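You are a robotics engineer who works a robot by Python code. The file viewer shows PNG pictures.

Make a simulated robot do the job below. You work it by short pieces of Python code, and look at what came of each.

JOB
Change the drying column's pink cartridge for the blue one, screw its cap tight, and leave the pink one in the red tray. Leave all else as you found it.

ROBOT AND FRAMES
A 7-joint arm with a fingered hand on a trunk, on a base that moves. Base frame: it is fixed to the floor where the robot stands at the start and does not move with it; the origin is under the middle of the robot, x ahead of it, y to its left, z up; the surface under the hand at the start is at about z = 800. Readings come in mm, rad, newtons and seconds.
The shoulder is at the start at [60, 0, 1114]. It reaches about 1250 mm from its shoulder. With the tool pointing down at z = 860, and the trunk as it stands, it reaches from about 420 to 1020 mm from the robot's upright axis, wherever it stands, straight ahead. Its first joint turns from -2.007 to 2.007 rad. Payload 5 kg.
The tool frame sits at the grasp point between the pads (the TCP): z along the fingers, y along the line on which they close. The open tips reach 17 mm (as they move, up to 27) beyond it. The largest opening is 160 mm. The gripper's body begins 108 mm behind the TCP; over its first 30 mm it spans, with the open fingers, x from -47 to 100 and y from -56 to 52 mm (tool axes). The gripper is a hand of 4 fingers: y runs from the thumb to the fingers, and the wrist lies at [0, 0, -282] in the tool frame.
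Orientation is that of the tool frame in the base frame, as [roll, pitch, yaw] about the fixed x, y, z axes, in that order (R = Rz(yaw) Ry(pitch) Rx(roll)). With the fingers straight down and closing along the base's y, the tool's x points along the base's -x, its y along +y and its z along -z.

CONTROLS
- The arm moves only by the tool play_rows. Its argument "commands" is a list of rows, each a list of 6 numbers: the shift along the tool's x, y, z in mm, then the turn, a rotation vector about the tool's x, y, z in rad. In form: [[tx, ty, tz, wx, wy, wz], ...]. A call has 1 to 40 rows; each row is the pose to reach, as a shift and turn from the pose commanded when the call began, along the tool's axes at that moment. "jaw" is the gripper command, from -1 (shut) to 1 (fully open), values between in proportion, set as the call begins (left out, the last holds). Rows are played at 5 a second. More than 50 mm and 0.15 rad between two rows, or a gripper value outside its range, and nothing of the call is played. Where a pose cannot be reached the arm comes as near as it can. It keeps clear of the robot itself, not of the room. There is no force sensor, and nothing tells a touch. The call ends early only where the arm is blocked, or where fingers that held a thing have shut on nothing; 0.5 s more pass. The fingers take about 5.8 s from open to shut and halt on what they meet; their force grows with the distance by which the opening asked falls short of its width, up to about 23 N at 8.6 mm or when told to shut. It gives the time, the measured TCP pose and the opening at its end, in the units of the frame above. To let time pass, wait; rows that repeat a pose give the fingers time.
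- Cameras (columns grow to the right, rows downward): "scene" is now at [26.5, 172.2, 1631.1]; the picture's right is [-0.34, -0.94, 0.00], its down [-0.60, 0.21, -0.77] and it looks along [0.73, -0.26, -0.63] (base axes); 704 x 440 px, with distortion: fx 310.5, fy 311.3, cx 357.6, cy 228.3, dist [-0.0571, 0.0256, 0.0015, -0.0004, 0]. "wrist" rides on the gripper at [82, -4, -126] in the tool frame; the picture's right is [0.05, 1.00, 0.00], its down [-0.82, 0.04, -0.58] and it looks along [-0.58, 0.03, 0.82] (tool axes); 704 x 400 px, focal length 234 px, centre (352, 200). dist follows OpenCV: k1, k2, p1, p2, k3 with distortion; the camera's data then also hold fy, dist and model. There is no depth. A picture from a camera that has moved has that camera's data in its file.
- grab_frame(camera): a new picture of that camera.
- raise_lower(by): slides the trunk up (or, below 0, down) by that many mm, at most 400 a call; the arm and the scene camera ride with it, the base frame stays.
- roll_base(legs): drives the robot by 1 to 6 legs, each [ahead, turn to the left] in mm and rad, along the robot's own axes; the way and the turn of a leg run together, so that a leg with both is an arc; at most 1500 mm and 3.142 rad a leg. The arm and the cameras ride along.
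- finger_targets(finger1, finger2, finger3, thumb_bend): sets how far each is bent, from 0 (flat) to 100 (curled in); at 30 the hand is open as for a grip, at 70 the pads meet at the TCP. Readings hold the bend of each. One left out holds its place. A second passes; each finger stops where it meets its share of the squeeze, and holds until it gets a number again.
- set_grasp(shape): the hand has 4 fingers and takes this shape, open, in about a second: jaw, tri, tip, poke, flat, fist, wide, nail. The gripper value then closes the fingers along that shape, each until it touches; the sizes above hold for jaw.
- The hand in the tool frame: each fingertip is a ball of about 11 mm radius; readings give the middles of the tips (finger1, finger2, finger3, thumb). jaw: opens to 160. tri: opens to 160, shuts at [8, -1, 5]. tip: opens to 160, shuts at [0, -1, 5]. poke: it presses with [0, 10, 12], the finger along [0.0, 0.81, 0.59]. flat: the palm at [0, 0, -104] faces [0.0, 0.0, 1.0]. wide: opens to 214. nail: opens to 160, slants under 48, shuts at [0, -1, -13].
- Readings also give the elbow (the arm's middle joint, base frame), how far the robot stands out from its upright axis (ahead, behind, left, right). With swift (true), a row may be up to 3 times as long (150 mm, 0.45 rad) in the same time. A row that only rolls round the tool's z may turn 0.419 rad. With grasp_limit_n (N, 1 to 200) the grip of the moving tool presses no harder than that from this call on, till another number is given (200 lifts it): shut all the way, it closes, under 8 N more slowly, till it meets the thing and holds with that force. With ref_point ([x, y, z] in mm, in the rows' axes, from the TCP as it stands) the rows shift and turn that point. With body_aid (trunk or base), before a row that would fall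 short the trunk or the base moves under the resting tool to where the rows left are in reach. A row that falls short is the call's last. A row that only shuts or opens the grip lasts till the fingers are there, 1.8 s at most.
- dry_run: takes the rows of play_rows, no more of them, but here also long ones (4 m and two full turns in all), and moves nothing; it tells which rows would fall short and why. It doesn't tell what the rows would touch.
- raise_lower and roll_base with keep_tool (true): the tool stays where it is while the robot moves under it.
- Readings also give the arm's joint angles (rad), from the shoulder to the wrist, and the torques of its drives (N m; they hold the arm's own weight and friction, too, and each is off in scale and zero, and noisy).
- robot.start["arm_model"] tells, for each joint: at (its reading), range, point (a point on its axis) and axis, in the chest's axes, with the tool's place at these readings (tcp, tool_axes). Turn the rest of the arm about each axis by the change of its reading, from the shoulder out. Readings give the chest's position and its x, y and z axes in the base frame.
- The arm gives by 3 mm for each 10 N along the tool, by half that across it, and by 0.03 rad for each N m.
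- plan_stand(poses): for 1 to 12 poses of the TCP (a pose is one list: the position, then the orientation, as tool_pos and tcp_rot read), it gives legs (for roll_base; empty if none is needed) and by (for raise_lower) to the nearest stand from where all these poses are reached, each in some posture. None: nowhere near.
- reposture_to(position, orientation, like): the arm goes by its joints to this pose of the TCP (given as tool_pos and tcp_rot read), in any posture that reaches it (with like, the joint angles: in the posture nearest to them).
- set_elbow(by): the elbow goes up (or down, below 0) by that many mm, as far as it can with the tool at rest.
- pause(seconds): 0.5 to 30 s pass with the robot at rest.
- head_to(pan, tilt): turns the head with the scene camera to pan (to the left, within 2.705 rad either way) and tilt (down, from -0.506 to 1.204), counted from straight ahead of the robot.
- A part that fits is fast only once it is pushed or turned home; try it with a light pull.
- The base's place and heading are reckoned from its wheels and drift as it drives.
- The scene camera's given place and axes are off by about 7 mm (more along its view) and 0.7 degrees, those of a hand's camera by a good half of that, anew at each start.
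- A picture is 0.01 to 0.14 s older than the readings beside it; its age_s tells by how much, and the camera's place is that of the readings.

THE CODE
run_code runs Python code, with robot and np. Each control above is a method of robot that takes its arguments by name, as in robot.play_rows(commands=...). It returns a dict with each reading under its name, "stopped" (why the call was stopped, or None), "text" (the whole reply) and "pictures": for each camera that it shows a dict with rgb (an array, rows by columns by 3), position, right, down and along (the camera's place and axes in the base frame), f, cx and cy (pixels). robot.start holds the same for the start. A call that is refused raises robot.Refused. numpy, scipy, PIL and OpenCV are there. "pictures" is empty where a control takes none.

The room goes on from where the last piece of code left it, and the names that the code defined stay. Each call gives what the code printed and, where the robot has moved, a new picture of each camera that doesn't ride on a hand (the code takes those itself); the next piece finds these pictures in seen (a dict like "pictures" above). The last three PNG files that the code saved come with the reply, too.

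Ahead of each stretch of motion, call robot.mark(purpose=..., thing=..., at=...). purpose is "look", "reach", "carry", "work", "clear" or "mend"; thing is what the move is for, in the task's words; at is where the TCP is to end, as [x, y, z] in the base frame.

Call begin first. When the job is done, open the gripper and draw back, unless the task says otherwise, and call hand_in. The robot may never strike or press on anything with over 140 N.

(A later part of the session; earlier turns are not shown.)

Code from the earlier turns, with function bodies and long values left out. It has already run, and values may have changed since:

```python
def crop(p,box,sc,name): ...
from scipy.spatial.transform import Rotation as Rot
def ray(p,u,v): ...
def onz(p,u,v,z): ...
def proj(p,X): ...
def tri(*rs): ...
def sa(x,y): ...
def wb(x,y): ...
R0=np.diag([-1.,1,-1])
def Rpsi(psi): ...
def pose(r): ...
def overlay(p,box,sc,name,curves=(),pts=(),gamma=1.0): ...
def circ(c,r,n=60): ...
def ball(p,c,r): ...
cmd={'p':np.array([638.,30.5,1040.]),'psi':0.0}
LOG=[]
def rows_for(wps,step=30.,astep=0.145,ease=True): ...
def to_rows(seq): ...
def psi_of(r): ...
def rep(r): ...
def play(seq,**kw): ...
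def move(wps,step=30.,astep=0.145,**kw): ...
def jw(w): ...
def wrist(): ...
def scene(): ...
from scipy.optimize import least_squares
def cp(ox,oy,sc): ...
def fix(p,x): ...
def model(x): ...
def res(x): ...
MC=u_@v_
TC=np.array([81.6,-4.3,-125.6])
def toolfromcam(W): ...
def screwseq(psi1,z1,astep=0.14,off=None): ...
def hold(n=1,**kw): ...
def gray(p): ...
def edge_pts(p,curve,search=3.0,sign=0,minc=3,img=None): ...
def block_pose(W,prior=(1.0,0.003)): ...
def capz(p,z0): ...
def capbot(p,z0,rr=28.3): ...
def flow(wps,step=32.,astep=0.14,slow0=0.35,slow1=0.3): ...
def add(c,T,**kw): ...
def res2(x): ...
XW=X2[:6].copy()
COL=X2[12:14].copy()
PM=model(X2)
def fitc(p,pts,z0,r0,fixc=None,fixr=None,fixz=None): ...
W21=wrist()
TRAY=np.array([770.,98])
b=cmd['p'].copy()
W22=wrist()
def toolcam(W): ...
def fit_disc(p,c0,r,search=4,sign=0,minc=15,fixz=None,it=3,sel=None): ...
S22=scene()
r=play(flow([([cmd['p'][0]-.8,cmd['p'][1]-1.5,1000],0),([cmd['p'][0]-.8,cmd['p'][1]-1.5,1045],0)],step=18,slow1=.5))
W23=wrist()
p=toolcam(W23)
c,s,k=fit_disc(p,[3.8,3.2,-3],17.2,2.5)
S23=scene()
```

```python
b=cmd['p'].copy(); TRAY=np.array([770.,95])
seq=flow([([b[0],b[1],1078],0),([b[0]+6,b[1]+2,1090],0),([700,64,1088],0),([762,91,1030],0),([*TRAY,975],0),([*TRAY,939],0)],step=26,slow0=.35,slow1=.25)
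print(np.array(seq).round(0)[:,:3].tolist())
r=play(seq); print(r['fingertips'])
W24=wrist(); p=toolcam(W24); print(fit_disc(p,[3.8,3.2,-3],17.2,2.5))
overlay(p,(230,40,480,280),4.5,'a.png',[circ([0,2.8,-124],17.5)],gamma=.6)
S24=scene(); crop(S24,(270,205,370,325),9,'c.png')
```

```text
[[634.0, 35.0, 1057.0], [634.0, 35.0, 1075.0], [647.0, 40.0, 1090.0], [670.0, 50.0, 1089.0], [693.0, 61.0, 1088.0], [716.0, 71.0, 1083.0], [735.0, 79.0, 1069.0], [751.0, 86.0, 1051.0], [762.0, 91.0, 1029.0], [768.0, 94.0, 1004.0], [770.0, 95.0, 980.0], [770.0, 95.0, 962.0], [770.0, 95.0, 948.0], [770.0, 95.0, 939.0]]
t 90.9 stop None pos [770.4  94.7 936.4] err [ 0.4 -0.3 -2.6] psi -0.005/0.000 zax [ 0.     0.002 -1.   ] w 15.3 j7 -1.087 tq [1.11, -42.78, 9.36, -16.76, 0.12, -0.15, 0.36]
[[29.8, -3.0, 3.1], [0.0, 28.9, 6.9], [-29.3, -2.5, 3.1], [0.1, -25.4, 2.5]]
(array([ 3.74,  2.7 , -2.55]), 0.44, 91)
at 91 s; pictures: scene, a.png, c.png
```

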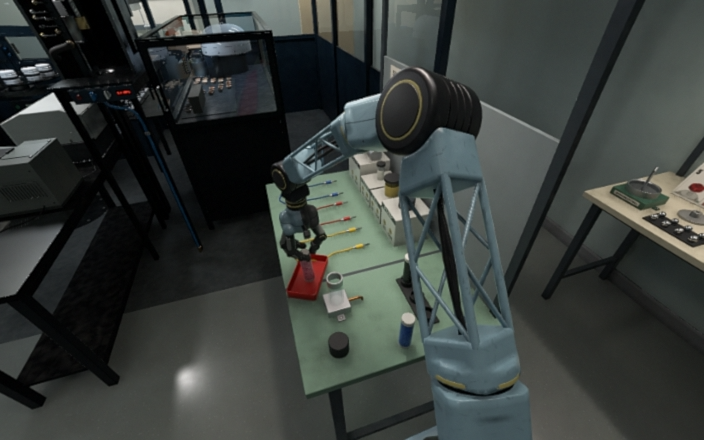

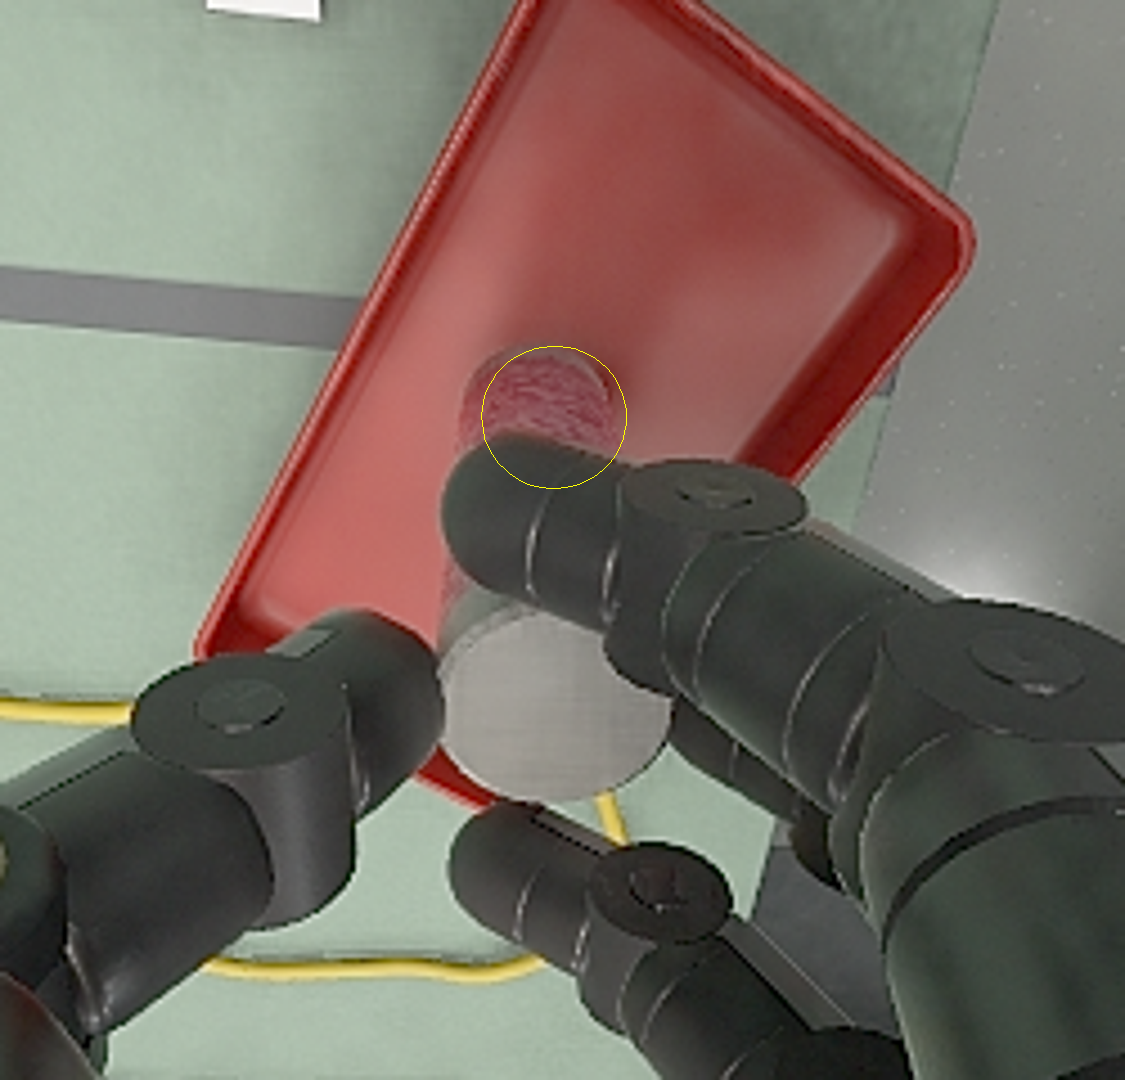

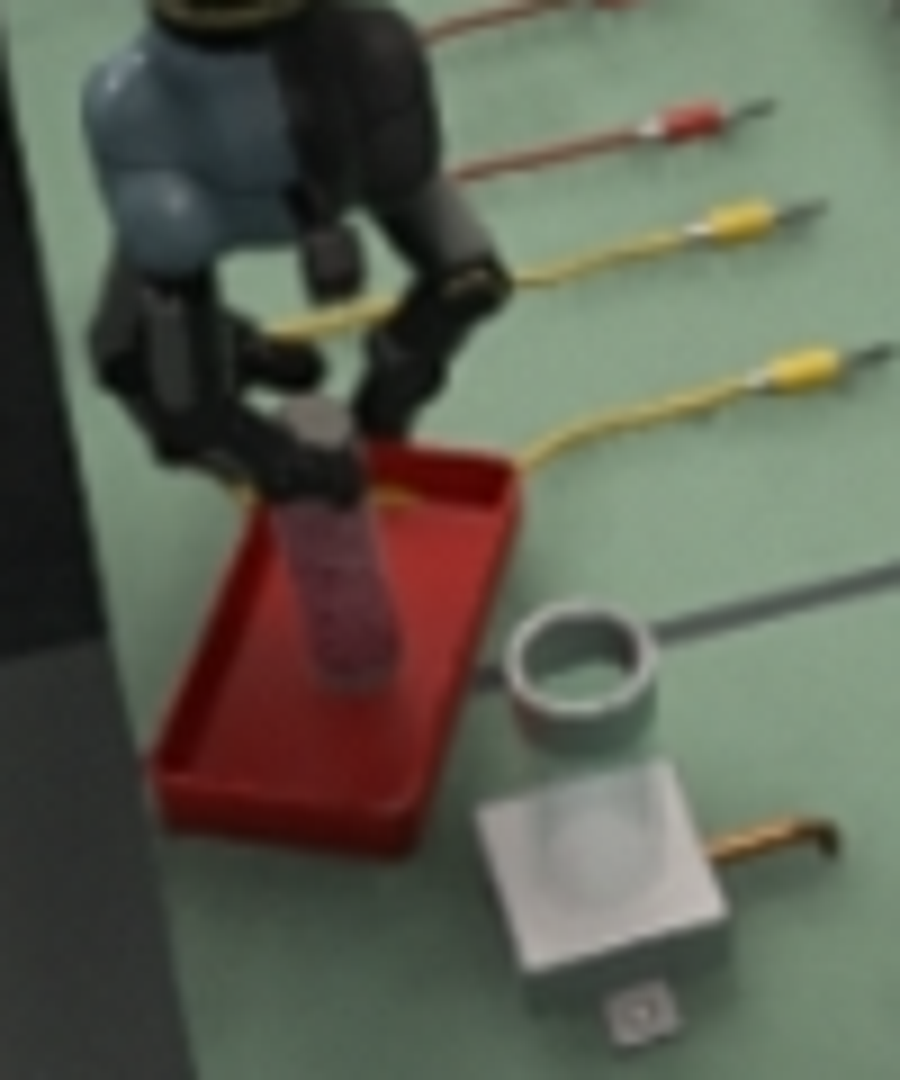

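```python
r=play([np.r_[TRAY,z,0.] for z in (936,933.5,931.5)]); print(r['fingertips'])
W25=wrist(); p=toolcam(W25); print(toolfromcam(W24)[0],toolfromcam(W25)[0],fit_disc(p,[3.8,3.2,-3],17.2,2.5))
overlay(p,(230,40,480,280),4.5,'a.png',[circ([0,2.8,-124],17.5)],gamma=.6)
```

```text
t 92.0 stop None pos [768.9  95.7 932. ] err [-1.1  0.7  0.5] psi -0.005/0.000 zax [ 0.     0.002 -1.   ] w 15.3 j7 -1.084 tq [0.27, -39.85, 8.37, -15.05, 0.31, -0.13, 0.44]
[[29.8, -3.0, 3.1], [0.0, 28.9, 6.9], [-29.3, -2.5, 3.1], [0.1, -25.4, 2.5]]
[770.132  94.532 937.4  ] [768.641  95.08  931.685] (array([ 3.61,  2.87, -2.31]), 0.45, 90)
at 92 s; pictures: scene, a.png
```

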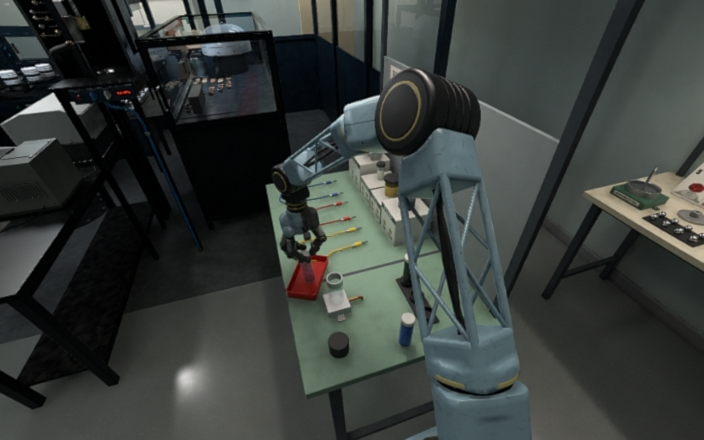

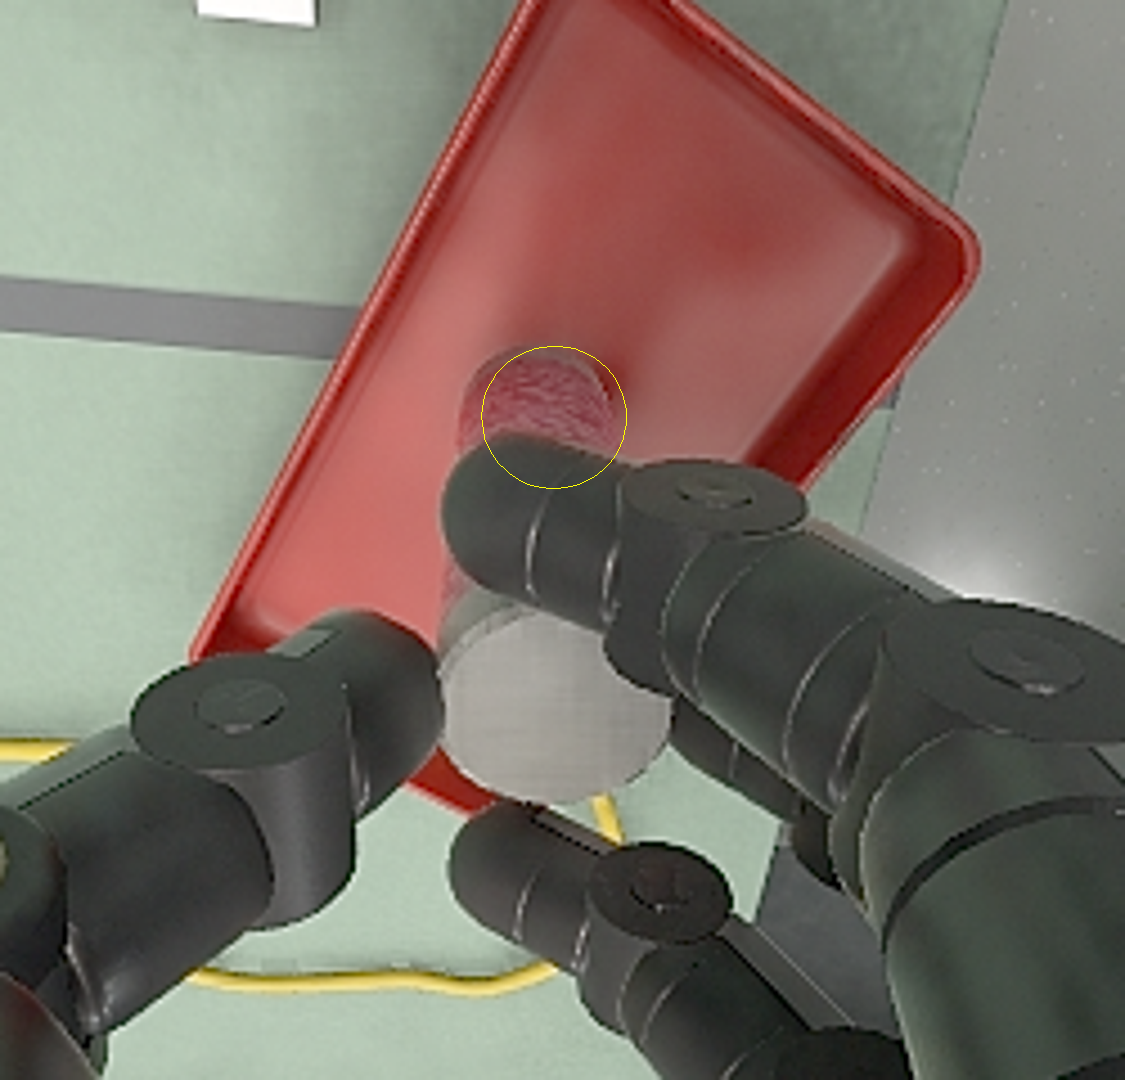

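```python
robot.mark(purpose='clear',thing="pink cartridge",at=[*TRAY,985])
r=hold(1,jaw=jw(66)); print(r['fingertips'])
W26=wrist(); overlay(W26,(230,40,480,280),4,'a.png',gamma=.6)
assert not r['stopped'] and r['grip_width']>55
BL=PM['blue'][:2].copy()
r=play(flow([([*TRAY,975],0)],step=25,slow1=.9))
robot.mark(purpose='reach',thing="blue cartridge",at=[*BL,922])
seq=flow([([735,75,1003],0),([600,-10,1003],0),([470,-89,992],0),([*BL,966],0)],step=38,slow0=.5)
r=play(seq)
W27=wrist(); crop(W27,(0,0,704,400),2,'b.png')
overlay(fix(W27,XW),(280,70,430,230),6,'c.png',[circ([*BL,930],16.6),circ([*BL,803],17.3)],gamma=.8)
```

```text
t 94.6 stop None pos [769.5  94.8 931. ] err [-0.5 -0.2 -0.5] psi -0.005/0.000 zax [ 0.     0.002 -1.   ] w 66.2 j7 -1.084 tq [0.45, -41.84, 8.76, -14.18, 0.43, -0.11, 0.56]
[[30.1, 42.4, 6.2], [0.3, 44.0, 6.6], [-30.1, 42.1, 6.8], [0.1, -46.2, 4.0]]
t 95.7 stop None pos [768.5  96.1 975.5] err [-1.5  1.1  0.5] psi -0.005/0.000 zax [ 0.002  0.002 -1.   ] w 66.3 j7 -1.107 tq [0.49, -40.82, 8.82, -16.42, 0.35, -0.14, 0.32]
t 98.8 stop None pos [ 439.7 -108.1  966.3] err [ 0.3 -0.6  0.3] psi -0.005/0.000 zax [ 0.002  0.004 -1.   ] w 66.2 j7 -1.696 tq [1.12, -18.38, 1.33, -13.69, 0.41, 0.08, 0.49]
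at 99 s; pictures: scene, a.png, b.png, c.png
```

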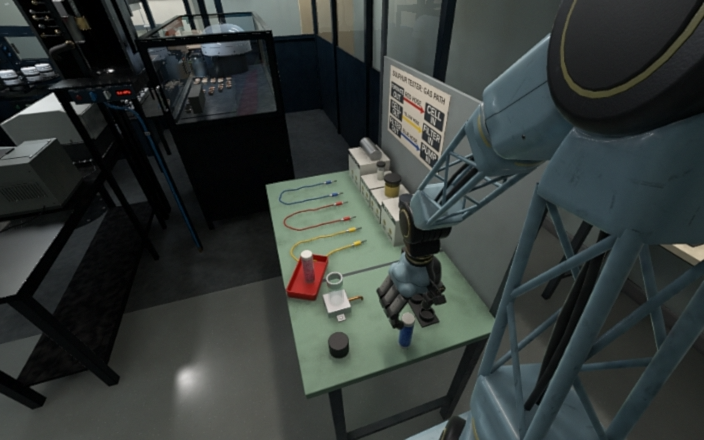

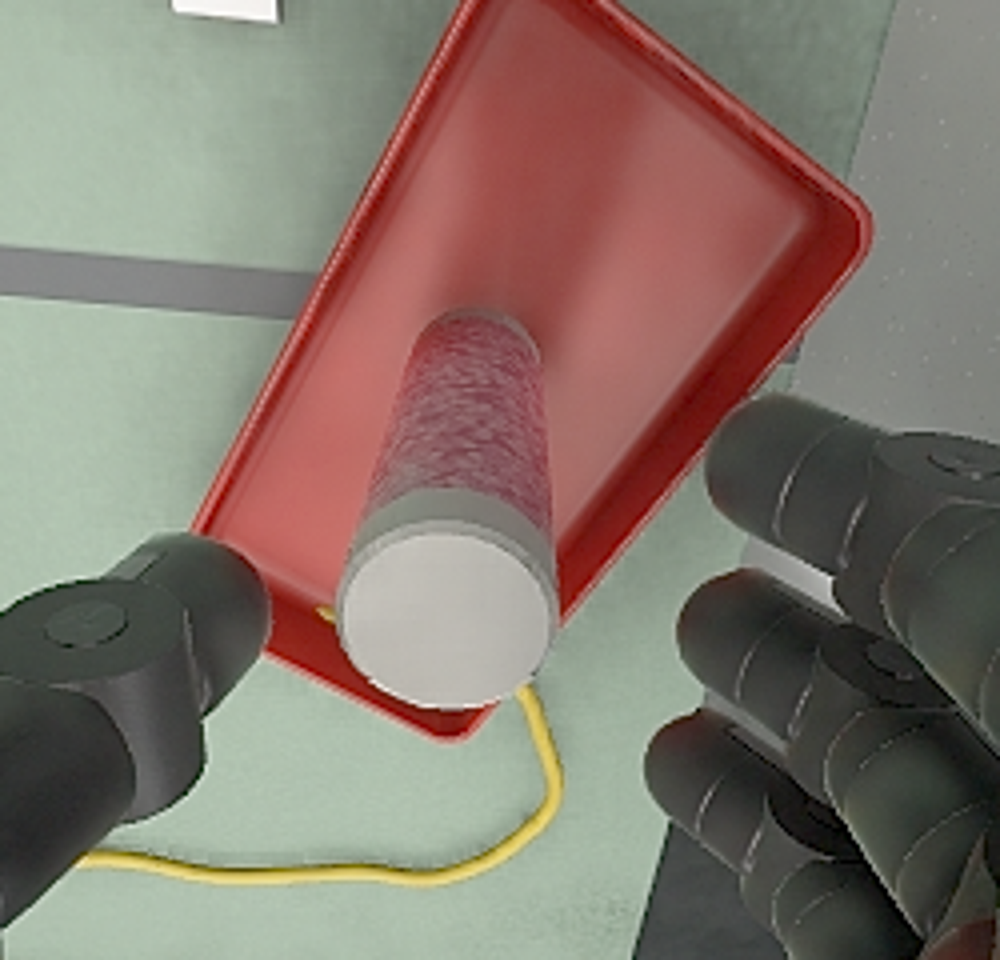

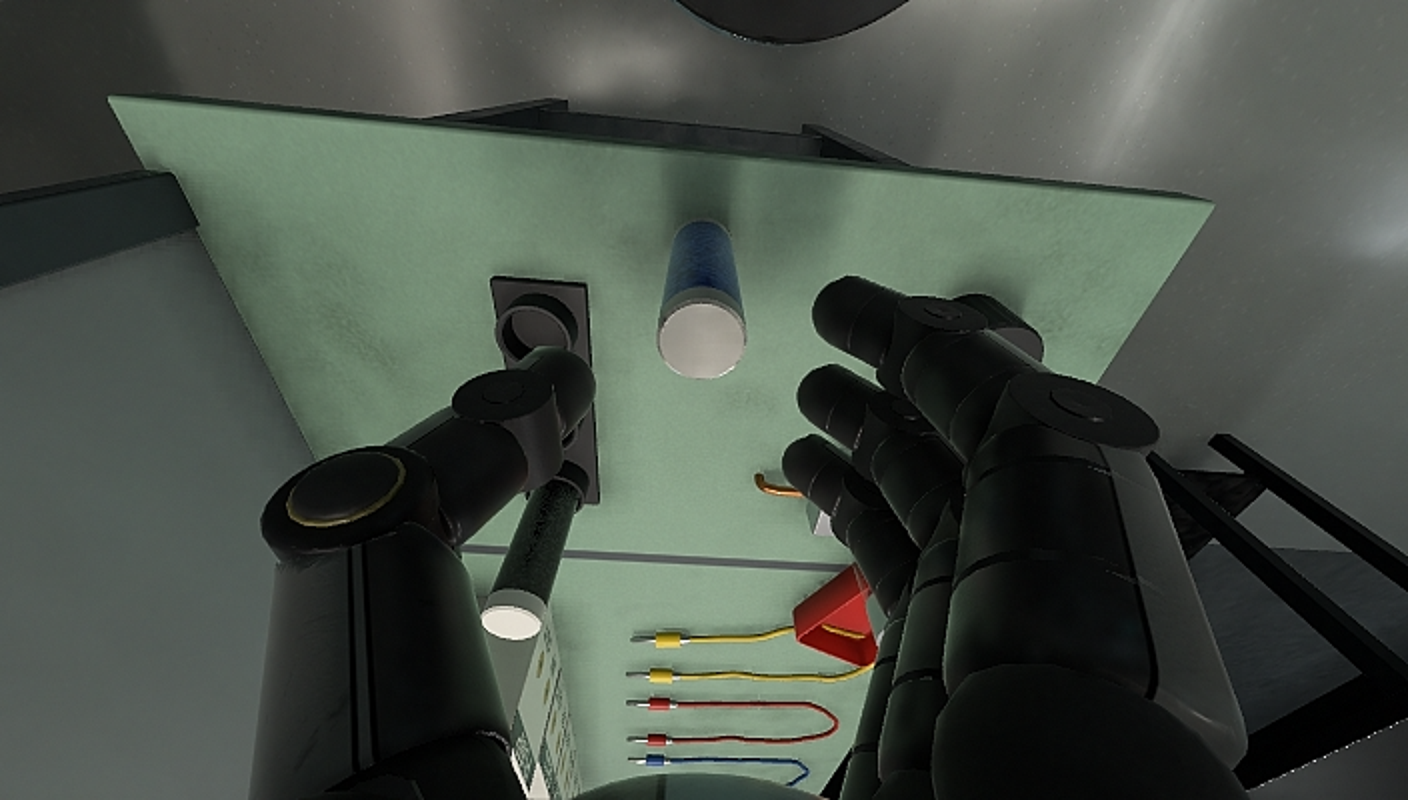

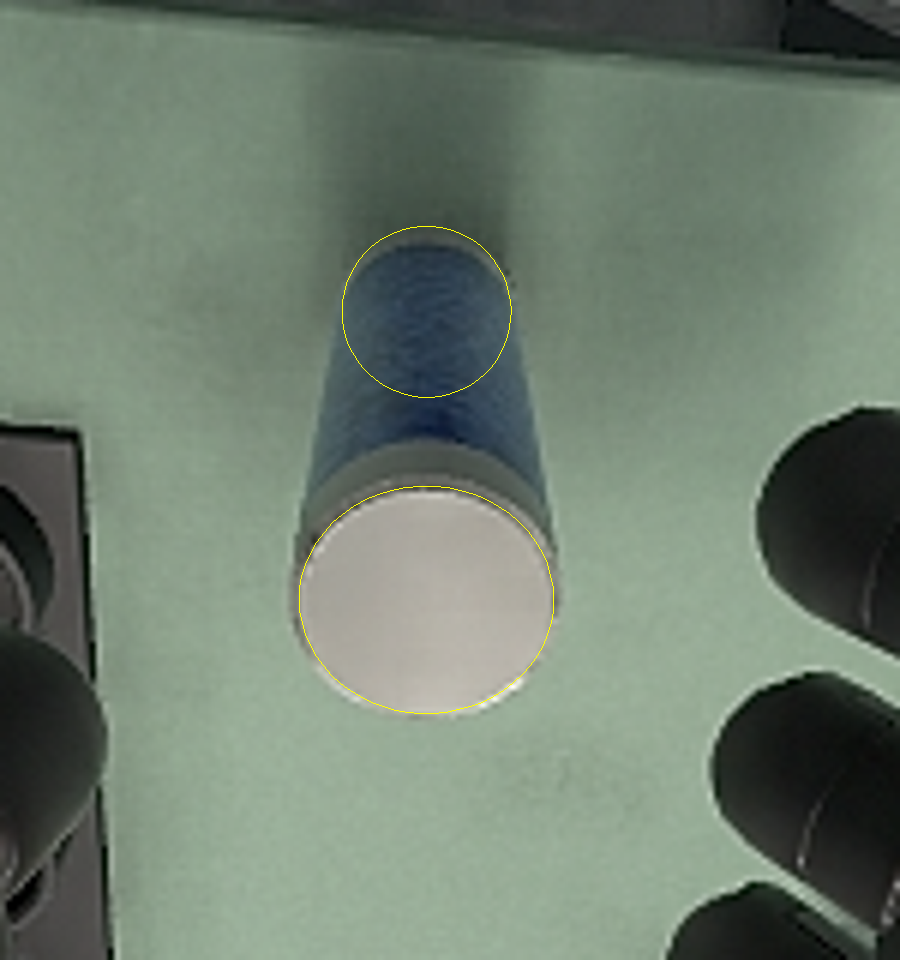

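```python
r=play(flow([([439.4,-107.2,925.3],0)],step=18),jaw=jw(48)); print(r['fingertips'])
W28=wrist(); p=toolcam(W28); print(toolfromcam(W28)[0])
c,s,k=fit_disc(p,[0,0,4.3],16.7,3,fixz=4.3); print(c,s,k, 'pink ref',fit_disc(toolcam(W21),[0,0,4],16.7,3,fixz=4))
overlay(p,(250,90,460,280),5,'a.png',[circ([0,0,4.3],16.7),circ([0,0,-122.7],17.3)],gamma=.7)
```

```text
t 100.2 stop None pos [ 439.1 -107.5  925.2] err [-0.3 -0.3 -0.1] psi -0.006/0.000 zax [ 0.     0.002 -1.   ] w 47.5 j7 -1.571 tq [0.41, -20.22, 3.84, -12.5, 0.14, -0.26, 0.33]
[[29.6, 33.6, 5.5], [0.3, 34.2, 6.2], [-30.3, 35.2, 6.3], [0.0, -36.5, 4.0]]
[ 438.032 -107.63   926.   ]
[ 1.22 -0.03  4.3 ] 0.31 96 pink ref (array([-0.6 , -0.71,  4.  ]), 0.21, 110)
at 100 s; pictures: scene, a.png
```

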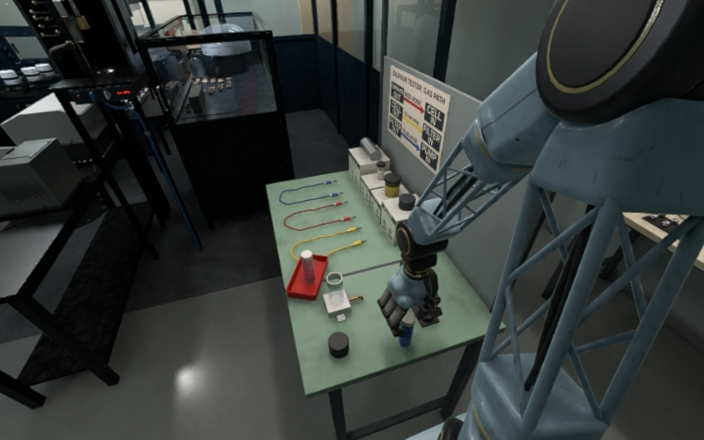

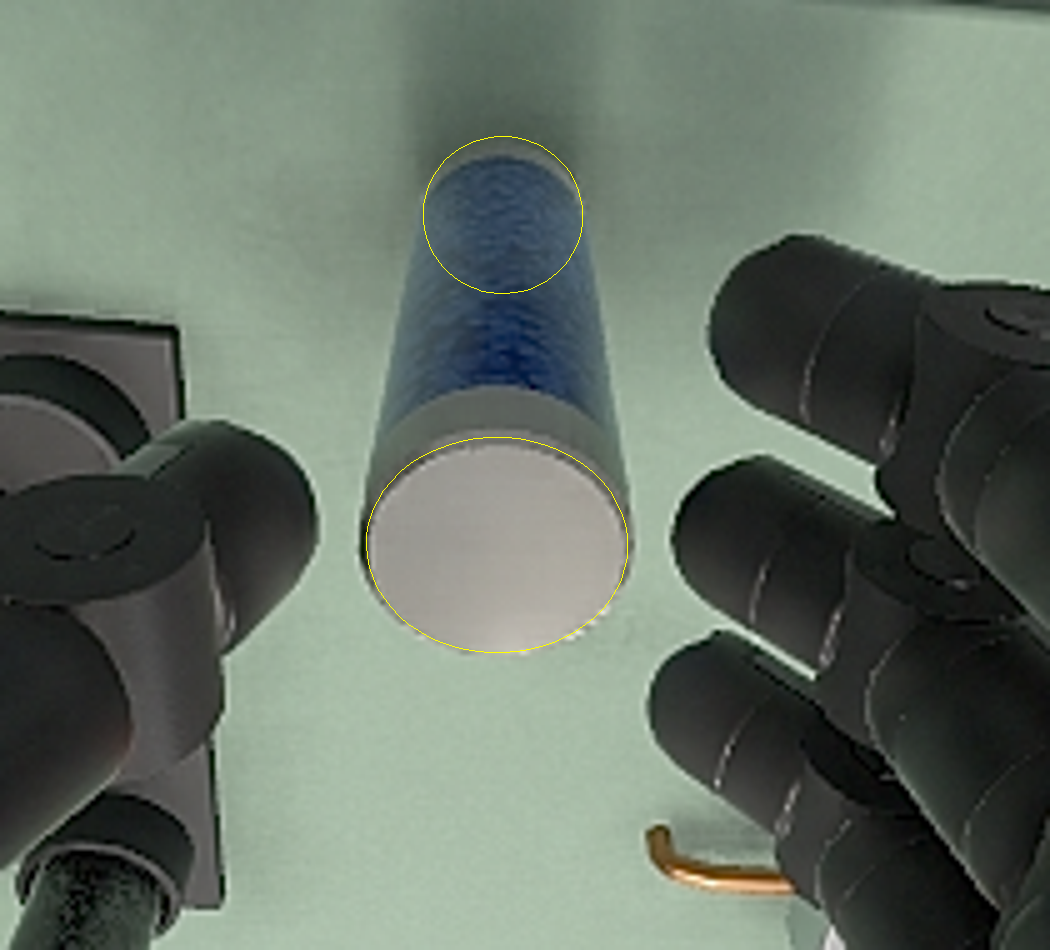

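```python
r=play([np.r_[cmd['p']+[0.6,0,0],0.]]*5,jaw=jw(16)); print(r['fingertips'])
W29=wrist(); p=toolcam(W29); print(fit_disc(p,[0,0,4.3],16.7,3,fixz=4.3))
overlay(p,(250,90,460,280),5,'a.png',[circ([0,0,4.3],16.7),circ([0,0,-122.7],17.3)],gamma=.7)
```

```text
t 102.1 stop None pos [ 439.3 -107.3  925.3] err [-0.7 -0.1  0. ] psi -0.005/0.000 zax [ 0.     0.002 -1.   ] w 26.7 j7 -1.571 tq [0.45, -20.97, 3.84, -11.39, 0.23, 0.05, 0.31]
[[29.9, 17.0, 4.4], [0.1, 30.7, 7.1], [-30.1, 17.3, 4.0], [-0.3, -22.9, 3.2]]
(array([1.12, 4.01, 4.3 ]), 0.39, 94)
at 102 s; pictures: scene, a.png
```

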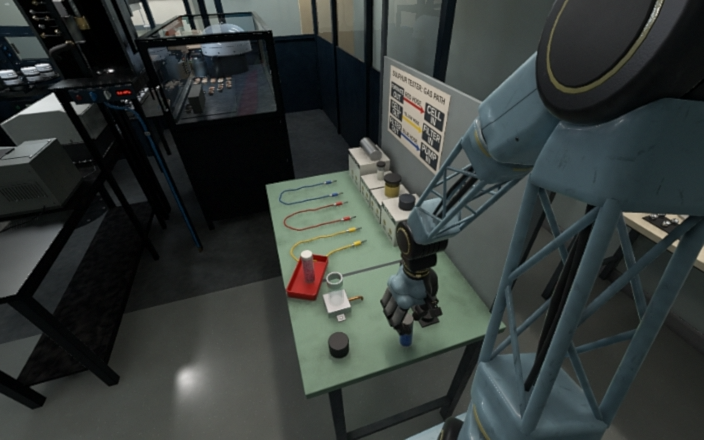

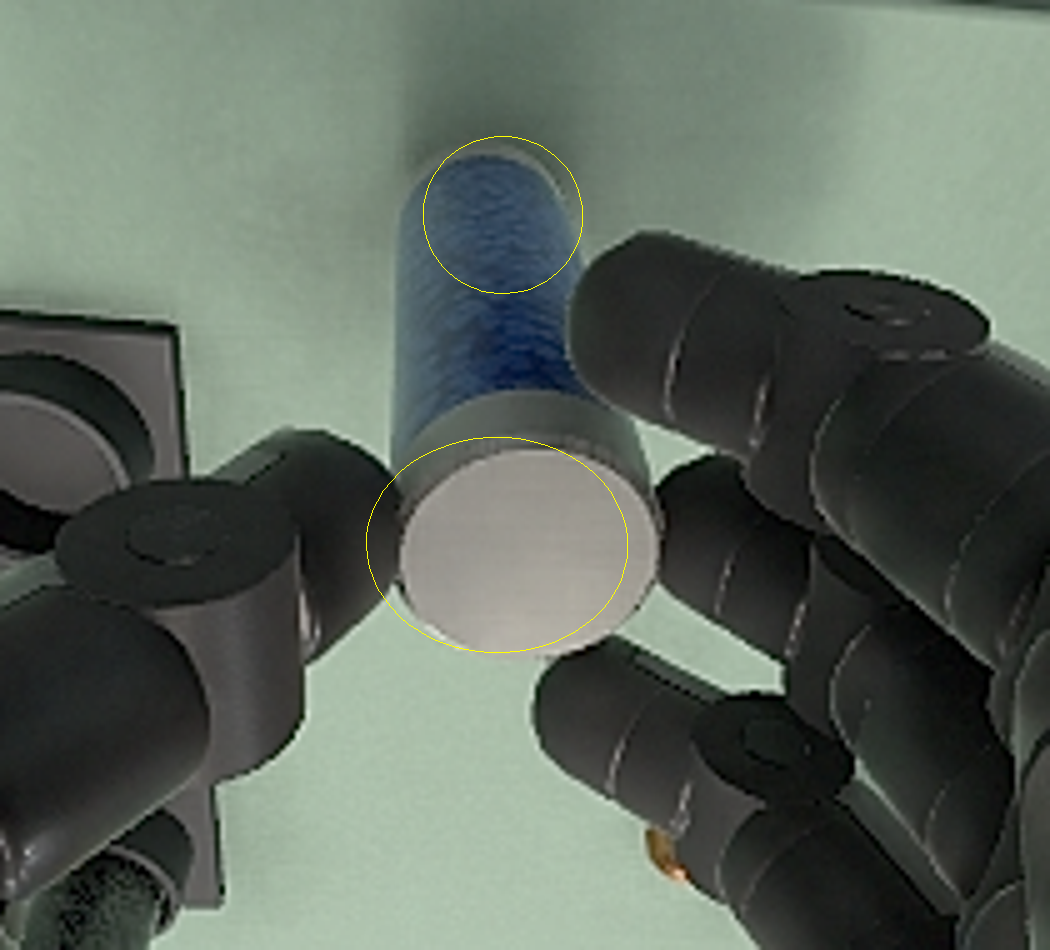

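```python
def blueness(W):
    a=np.asarray(W['rgb']).astype(float); return (a[...,2]-a[...,1])/(a.sum(2)+30)*600
def outline(p,T,F,r,h):
    ax=(T-F)/np.linalg.norm(T-F); o=p['position']; v=o-F; v=v-ax*(v@ax); d=np.linalg.norm(v); e1=v/d; e2=np.cross(ax,e1); th=np.arccos(r/d)
    A=F+ax*h; B=T-ax*h; rad=lambda t:r*(np.outer(np.cos(t),e1)+np.outer(np.sin(t),e2))
    s=np.linspace(.03,.97,40)[:,None]
    return [A+rad(np.linspace(-th*.9,th*.9,30)),B+rad(np.linspace(-th*.85,th*.85,30)),A+(B-A)*s+rad([th]),A+(B-A)*s+rad([-th])]
def fit_cyl(W,x0,zt=4.3,L=127.,r=17.3,h=10.,freeshape=False,minc=3):
    p=toolcam(W); img=blueness(W); x=np.r_[x0,r,h]
    def cv(x):
        T=np.r_[x[:2],zt]; F=np.r_[x[:2] if freeshape else x[2:4],zt-L]
        return outline(p,T,F,*(x[4:6] if freeshape else (r,h)))
    for srch in (4,2.5,2):
        D=[edge_pts(p,c,srch,0,minc,img) for c in cv(x)]
        rs=lambda x:np.concatenate([((proj(p,c[i])-e)*n[i]).sum(1) for c,(e,i,n) in zip(cv(x),D) if len(i)])
        f=least_squares(rs,x,loss='soft_l1',f_scale=.3); x=f.x
    return x,np.std(f.fun),[len(d[1]) for d in D],cv(x)
x28,s,k,cv28=fit_cyl(W28,[1,0,1,0],freeshape=True); print(x28,s,k); RB,HB=x28[4:6]
print(fit_cyl(W28,[1,0,1,0],r=RB,h=HB)[:3])
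W30=wrist()
x30,s,k,cv30=fit_cyl(W30,[1,4.3,1,-3.5],r=RB,h=HB); print(x30,s,k)
overlay(toolcam(W28),(300,105,400,235),8,'a.png',cv28,gamma=.7); overlay(toolcam(W30),(300,105,400,235),8,'b.png',cv30,gamma=.7)
```

```text
[  0.233  -0.1   285.987 102.662  17.133  13.503] 0.33888454822196273 [30, 26, 38, 39]
(array([ 0.252, -0.034,  0.196, -0.191, 17.133, 13.503]), np.float64(0.36418677211973194), [30, 26, 39, 39])
[ 0.392  4.185  0.323 -4.696 17.133 13.503] 0.5101571644608621 [30, 27, 39, 34]
at 102 s; pictures: a.png, b.png
```

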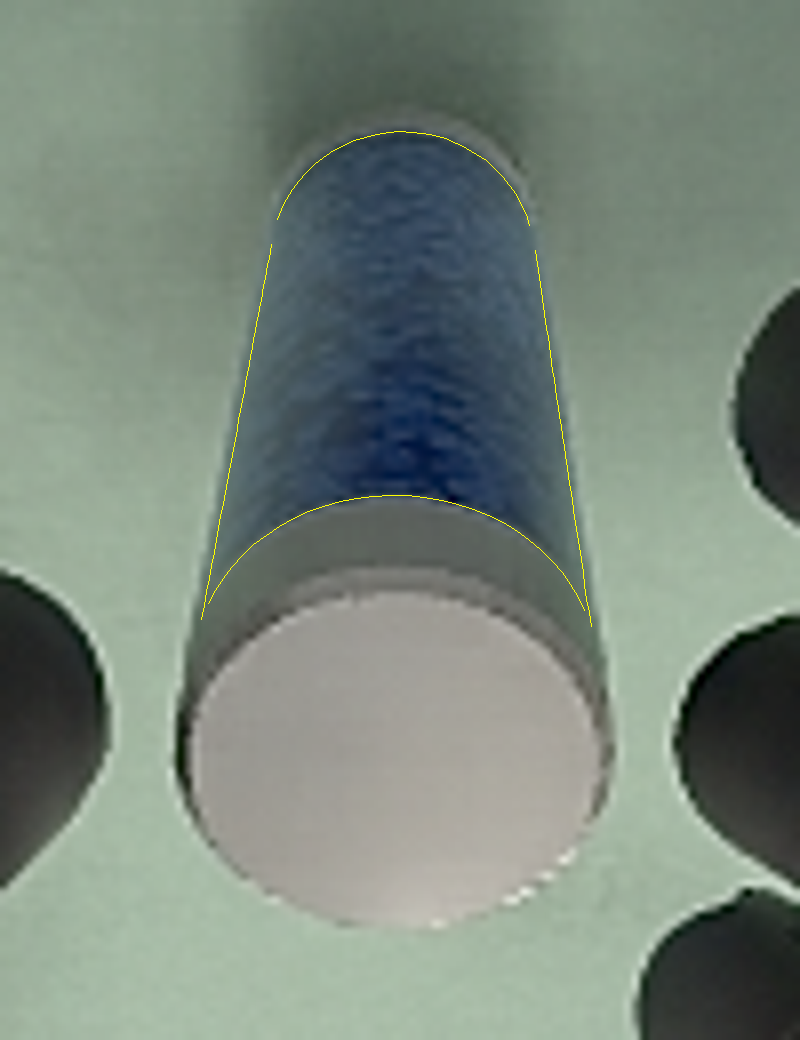

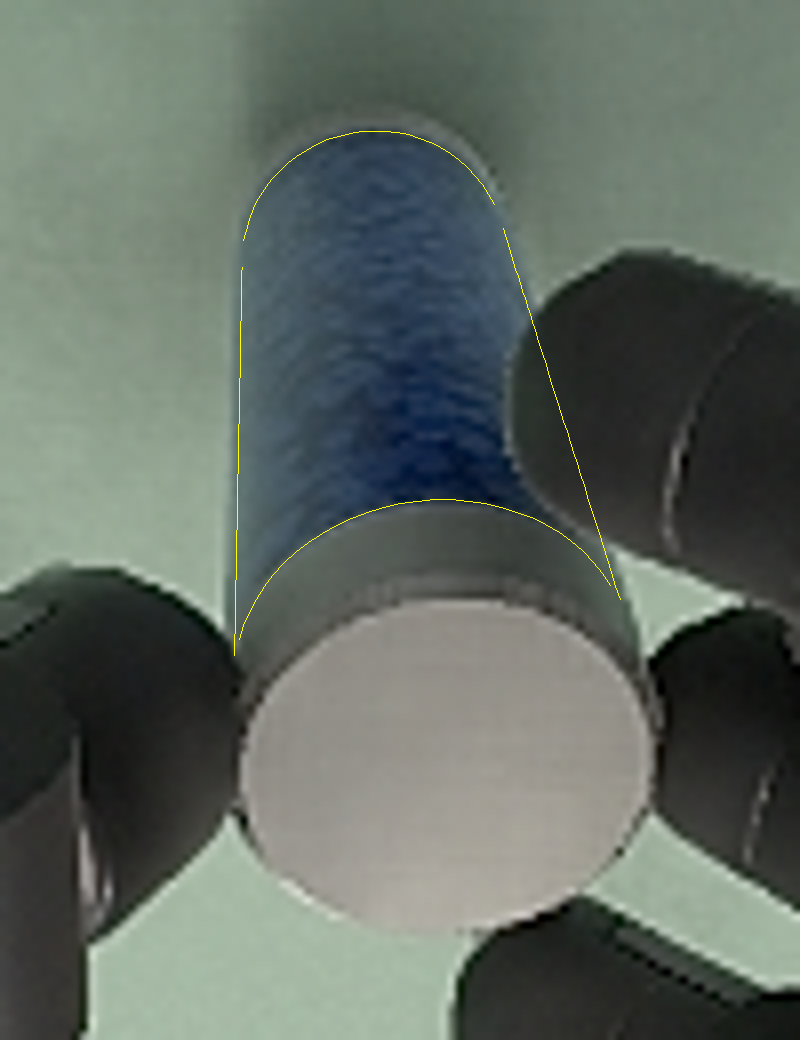

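```python
cmd['tilt']=np.zeros(2)
def Rfull(psi,t): return Rot.from_rotvec([t[0],t[1],0]).as_matrix()@Rpsi(psi)
def playT(seq,tilt,upto=1.0,start=0.0,**kw):
    Rc=Rfull(cmd['psi'],cmd['tilt']); rows=[]; n=len(seq); tilt=np.array(tilt,float)
    for k,q in enumerate(seq):
        a=np.clip(((k+1)/n-start)/(upto-start),0,1); R=Rfull(q[3],cmd['tilt']+(tilt-cmd['tilt'])*a)
        rows.append([float(v) for v in np.r_[Rc.T@(q[:3]-cmd['p']),Rot.from_matrix(Rc.T@R).as_rotvec()]])
    r=robot.play_rows(commands=rows,**kw)
    cmd['p']=seq[-1][:3].copy(); cmd['psi']=float(seq[-1][3]); cmd['tilt']=tilt; LOG.append(r); rep(r)
    if r['stopped']: print(r['text'])
    return r
robot.mark(purpose='carry',thing="blue cartridge",at=[COL[0],COL[1]-4,958])
b=cmd['p'].copy(); G=COL+[0.5,-3.6]
seq=flow([(b+[0,0,25],0),([475,-81,1040],0),([550,-28,1092],0),([615,19,1094],0),([*G,1073],0)],step=26,slow0=.2,slow1=.25)
print(np.array(seq).round(0)[:,:3].tolist())
r=playT(seq,[0.068,0],upto=.8,start=.1); print(r['fingertips'])
W31=wrist(); x31,s,k,cv31=fit_cyl(W31,x30[:4],r=RB,h=HB); print(x31,s,k)
overlay(toolcam(W31),(300,65,400,235),7,'a.png',cv31,gamma=.7)
S31=scene(); crop(S31,(290,205,385,325),9,'c.png')
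```

```text
[[440.0, -107.0, 933.0], [440.0, -107.0, 947.0], [441.0, -106.0, 966.0], [448.0, -101.0, 989.0], [457.0, -94.0, 1010.0], [468.0, -86.0, 1030.0], [482.0, -76.0, 1048.0], [497.0, -65.0, 1064.0], [514.0, -53.0, 1078.0], [532.0, -41.0, 1088.0], [552.0, -27.0, 1092.0], [572.0, -12.0, 1093.0], [591.0, 2.0, 1094.0], [609.0, 15.0, 1094.0], [623.0, 25.0, 1090.0], [630.0, 30.0, 1080.0], [634.0, 32.0, 1073.0]]
t 103.3 stop stopped in row 4: the held thing left the tool; the commanded pose is now the measured one pos [ 445.9 -101.7  985.2] err [-187.7 -134.1  -87.8] psi -0.003/0.000 zax [ 0.     0.014 -1.   ] w 16.5 j7 -1.735 tq [0.2, -17.12, 2.49, -14.73, 0.25, -0.01, 0.52]
time: 103.3
tool_pos: [445.9, -101.7, 985.2]
tcp_rot: [3.128, 0.0, 3.139]
grip_width: 16.5
shape: jaw
bend: [66.0, 67.0, 66.0, 66.0]
fingertips: [[29.8, 17.8, 5.7], [0.7, 17.6, 6.0], [-29.9, 18.5, 6.3], [-0.2, -20.4, 4.0]]
joint angles: [0.906, 0.11, 0.67, 2.405, -0.089, 0.656, -1.735]
joint torques: [0.2, -17.12, 2.49, -14.73, 0.25, -0.01, 0.52]
elbow: [136.6, -51.1, 1606.1]
joints allow a turn about the tool's z of: [4.712, -2.443]
trunk travel left (down, up): [-469.0, 521.0]
robot x, y, heading: [-3.5, -1.0, -0.003]
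stands out: [507.0, 310.0, 350.0, 350.0]
chest position: [1.0, 0.5, 1113.9]
chest axes: [[1.0, 0.0, -0.0002], [0.0, 1.0, 0.0002], [0.0002, -0.0002, 1.0]]
head pan, tilt: [-0.346, 0.686]
stopped in row 4: the held thing left the tool; the commanded pose is now the measured one
[[29.8, 17.8, 5.7], [0.7, 17.6, 6.0], [-29.9, 18.5, 6.3], [-0.2, -20.4, 4.0]]
[ 0.399  5.058  4.64  -8.749 17.133 13.503] 0.8826311776247547 [26, 11, 11, 33]
at 103 s; pictures: scene, a.png, c.png
```

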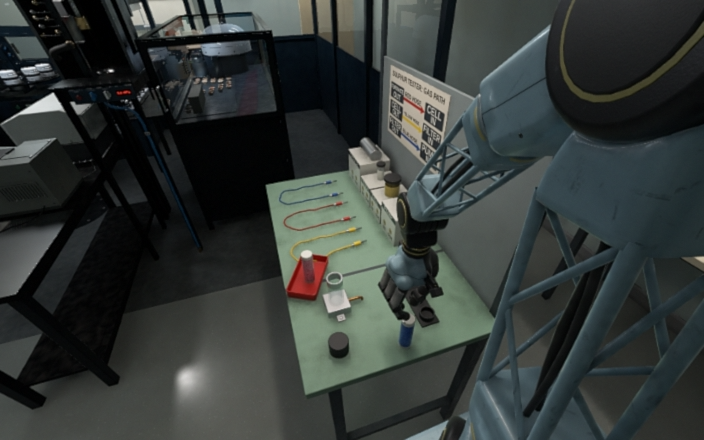

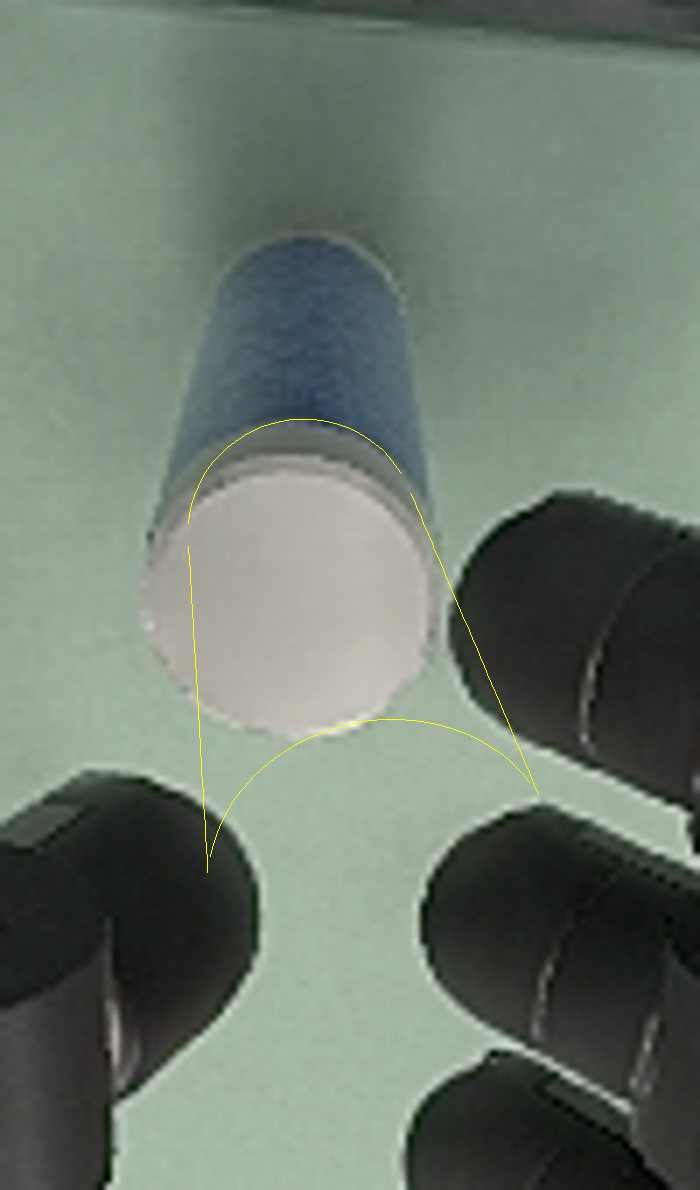

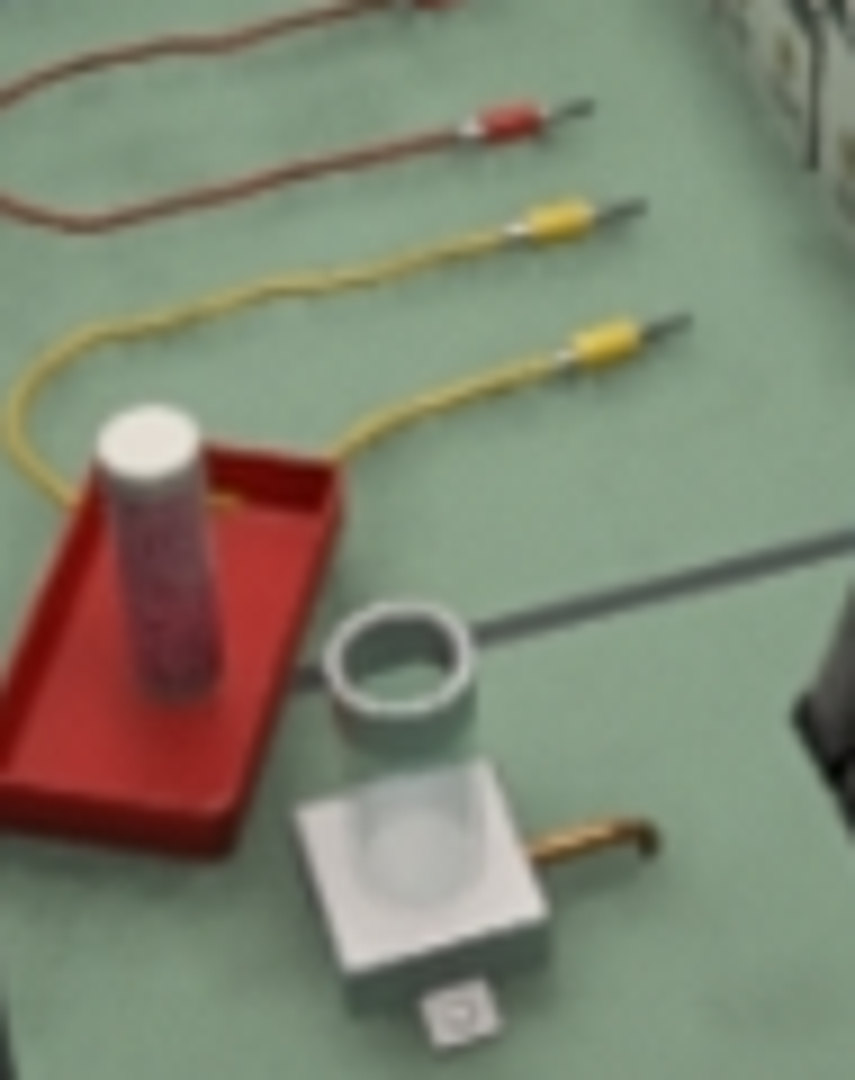

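```python
W32=wrist(); Pc,Rc_=toolfromcam(W32); Pr,Rr=pose(r); print(Pc,Pr,Rc_[:,2],Rr[:,2])
Rm=Rot.from_matrix(np.array([Rc_,Rr])).mean().as_matrix(); rv=Rot.from_matrix(Rm@R0.T).as_rotvec(); print(rv)
cmd['p']=(Pc+Pr)/2; cmd['psi']=float(rv[2]); cmd['tilt']=rv[:2].copy()
p=fix(W32,XW); print(fit_disc(p,[439.5,-108,930],16.7,5,fixz=930), fit_disc(fix(W27,XW),[439.5,-108,930],16.7,3,fixz=930))
overlay(p,(280,65,400,215),7,'a.png',[circ([*BL,930],16.6),circ([*BL,803],17.3)],gamma=.7)
S32=scene(); crop(S32,(360,270,450,370),10,'c.png')
```

```text
[ 445.964 -102.077  984.673] [ 445.9 -101.7  985.2] [-0.001  0.014 -1.   ] [ 0.     0.014 -1.   ]
[ 0.014  0.001 -0.003]
(array([ 438.98, -108.87,  930.  ]), 0.27, 81) (array([ 440.25, -107.61,  930.  ]), 0.33, 102)
at 103 s; pictures: a.png, c.png
```

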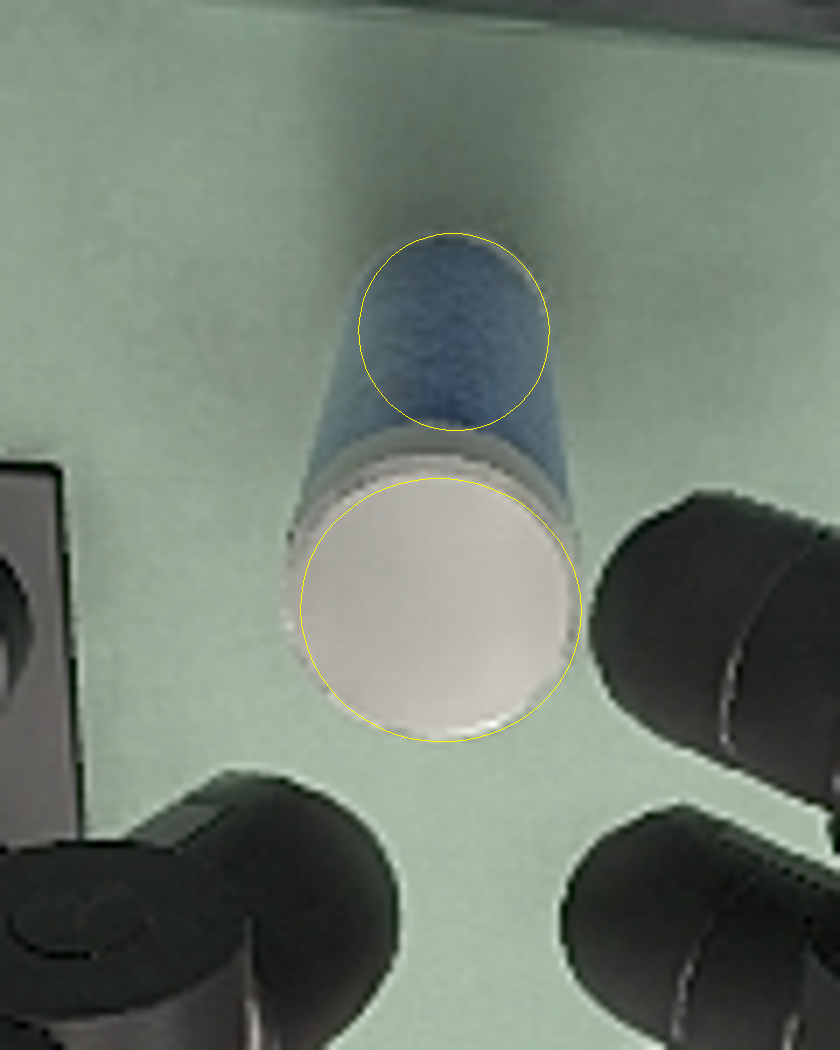

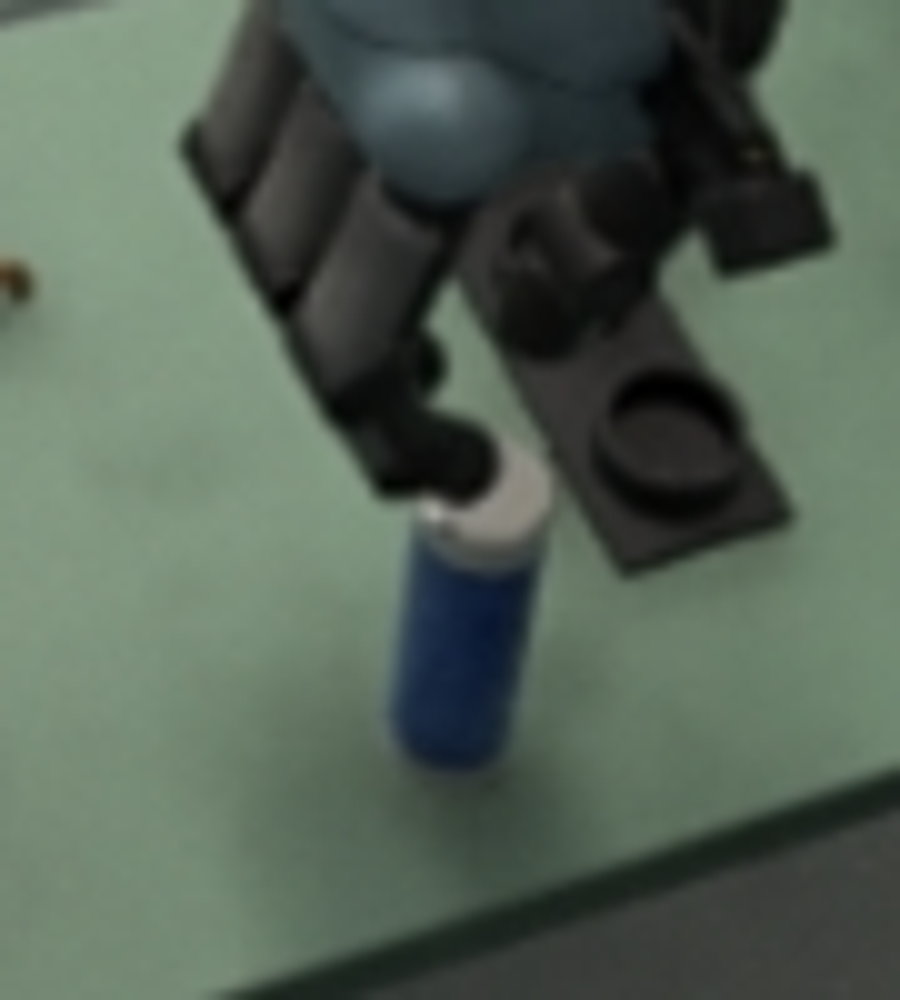

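```python
BL=np.array([438.3,-108.9])
robot.mark(purpose='mend',thing="blue cartridge",at=[*BL,921.5])
seq=flow([([*BL,955],0),([*BL,921.5],0)],step=7,slow0=.5,slow1=.5); print(len(seq))
r=playT(seq,[0,0],upto=.5,jaw=jw(52)); print(r['fingertips'])
W33=wrist(); print(toolfromcam(W33)[0]); x33,s,k,cv=fit_cyl(W33,[0,0,0,0],zt=8.5,r=RB,h=HB); print(x33,s,k)
overlay(toolcam(W33),(250,90,460,280),5,'a.png',cv,gamma=.7)
```

```text
11
t 105.9 stop None pos [ 437.6 -108.   920.7] err [-0.7  0.9 -0.8] psi -0.004/0.000 zax [ 0.001  0.007 -1.   ] w 52.1 j7 -1.574 tq [1.3, -21.95, 3.07, -12.12, 0.31, 0.09, 0.25]
[[29.8, 35.6, 5.7], [-0.4, 36.2, 5.3], [-29.7, 37.0, 6.2], [0.6, -39.5, 3.5]]
[ 437.779 -107.237  920.611]
[ 0.479 -0.148  0.159 -0.651 17.133 13.503] 0.39361134766796757 [30, 25, 38, 39]
at 106 s; pictures: scene, a.png
```

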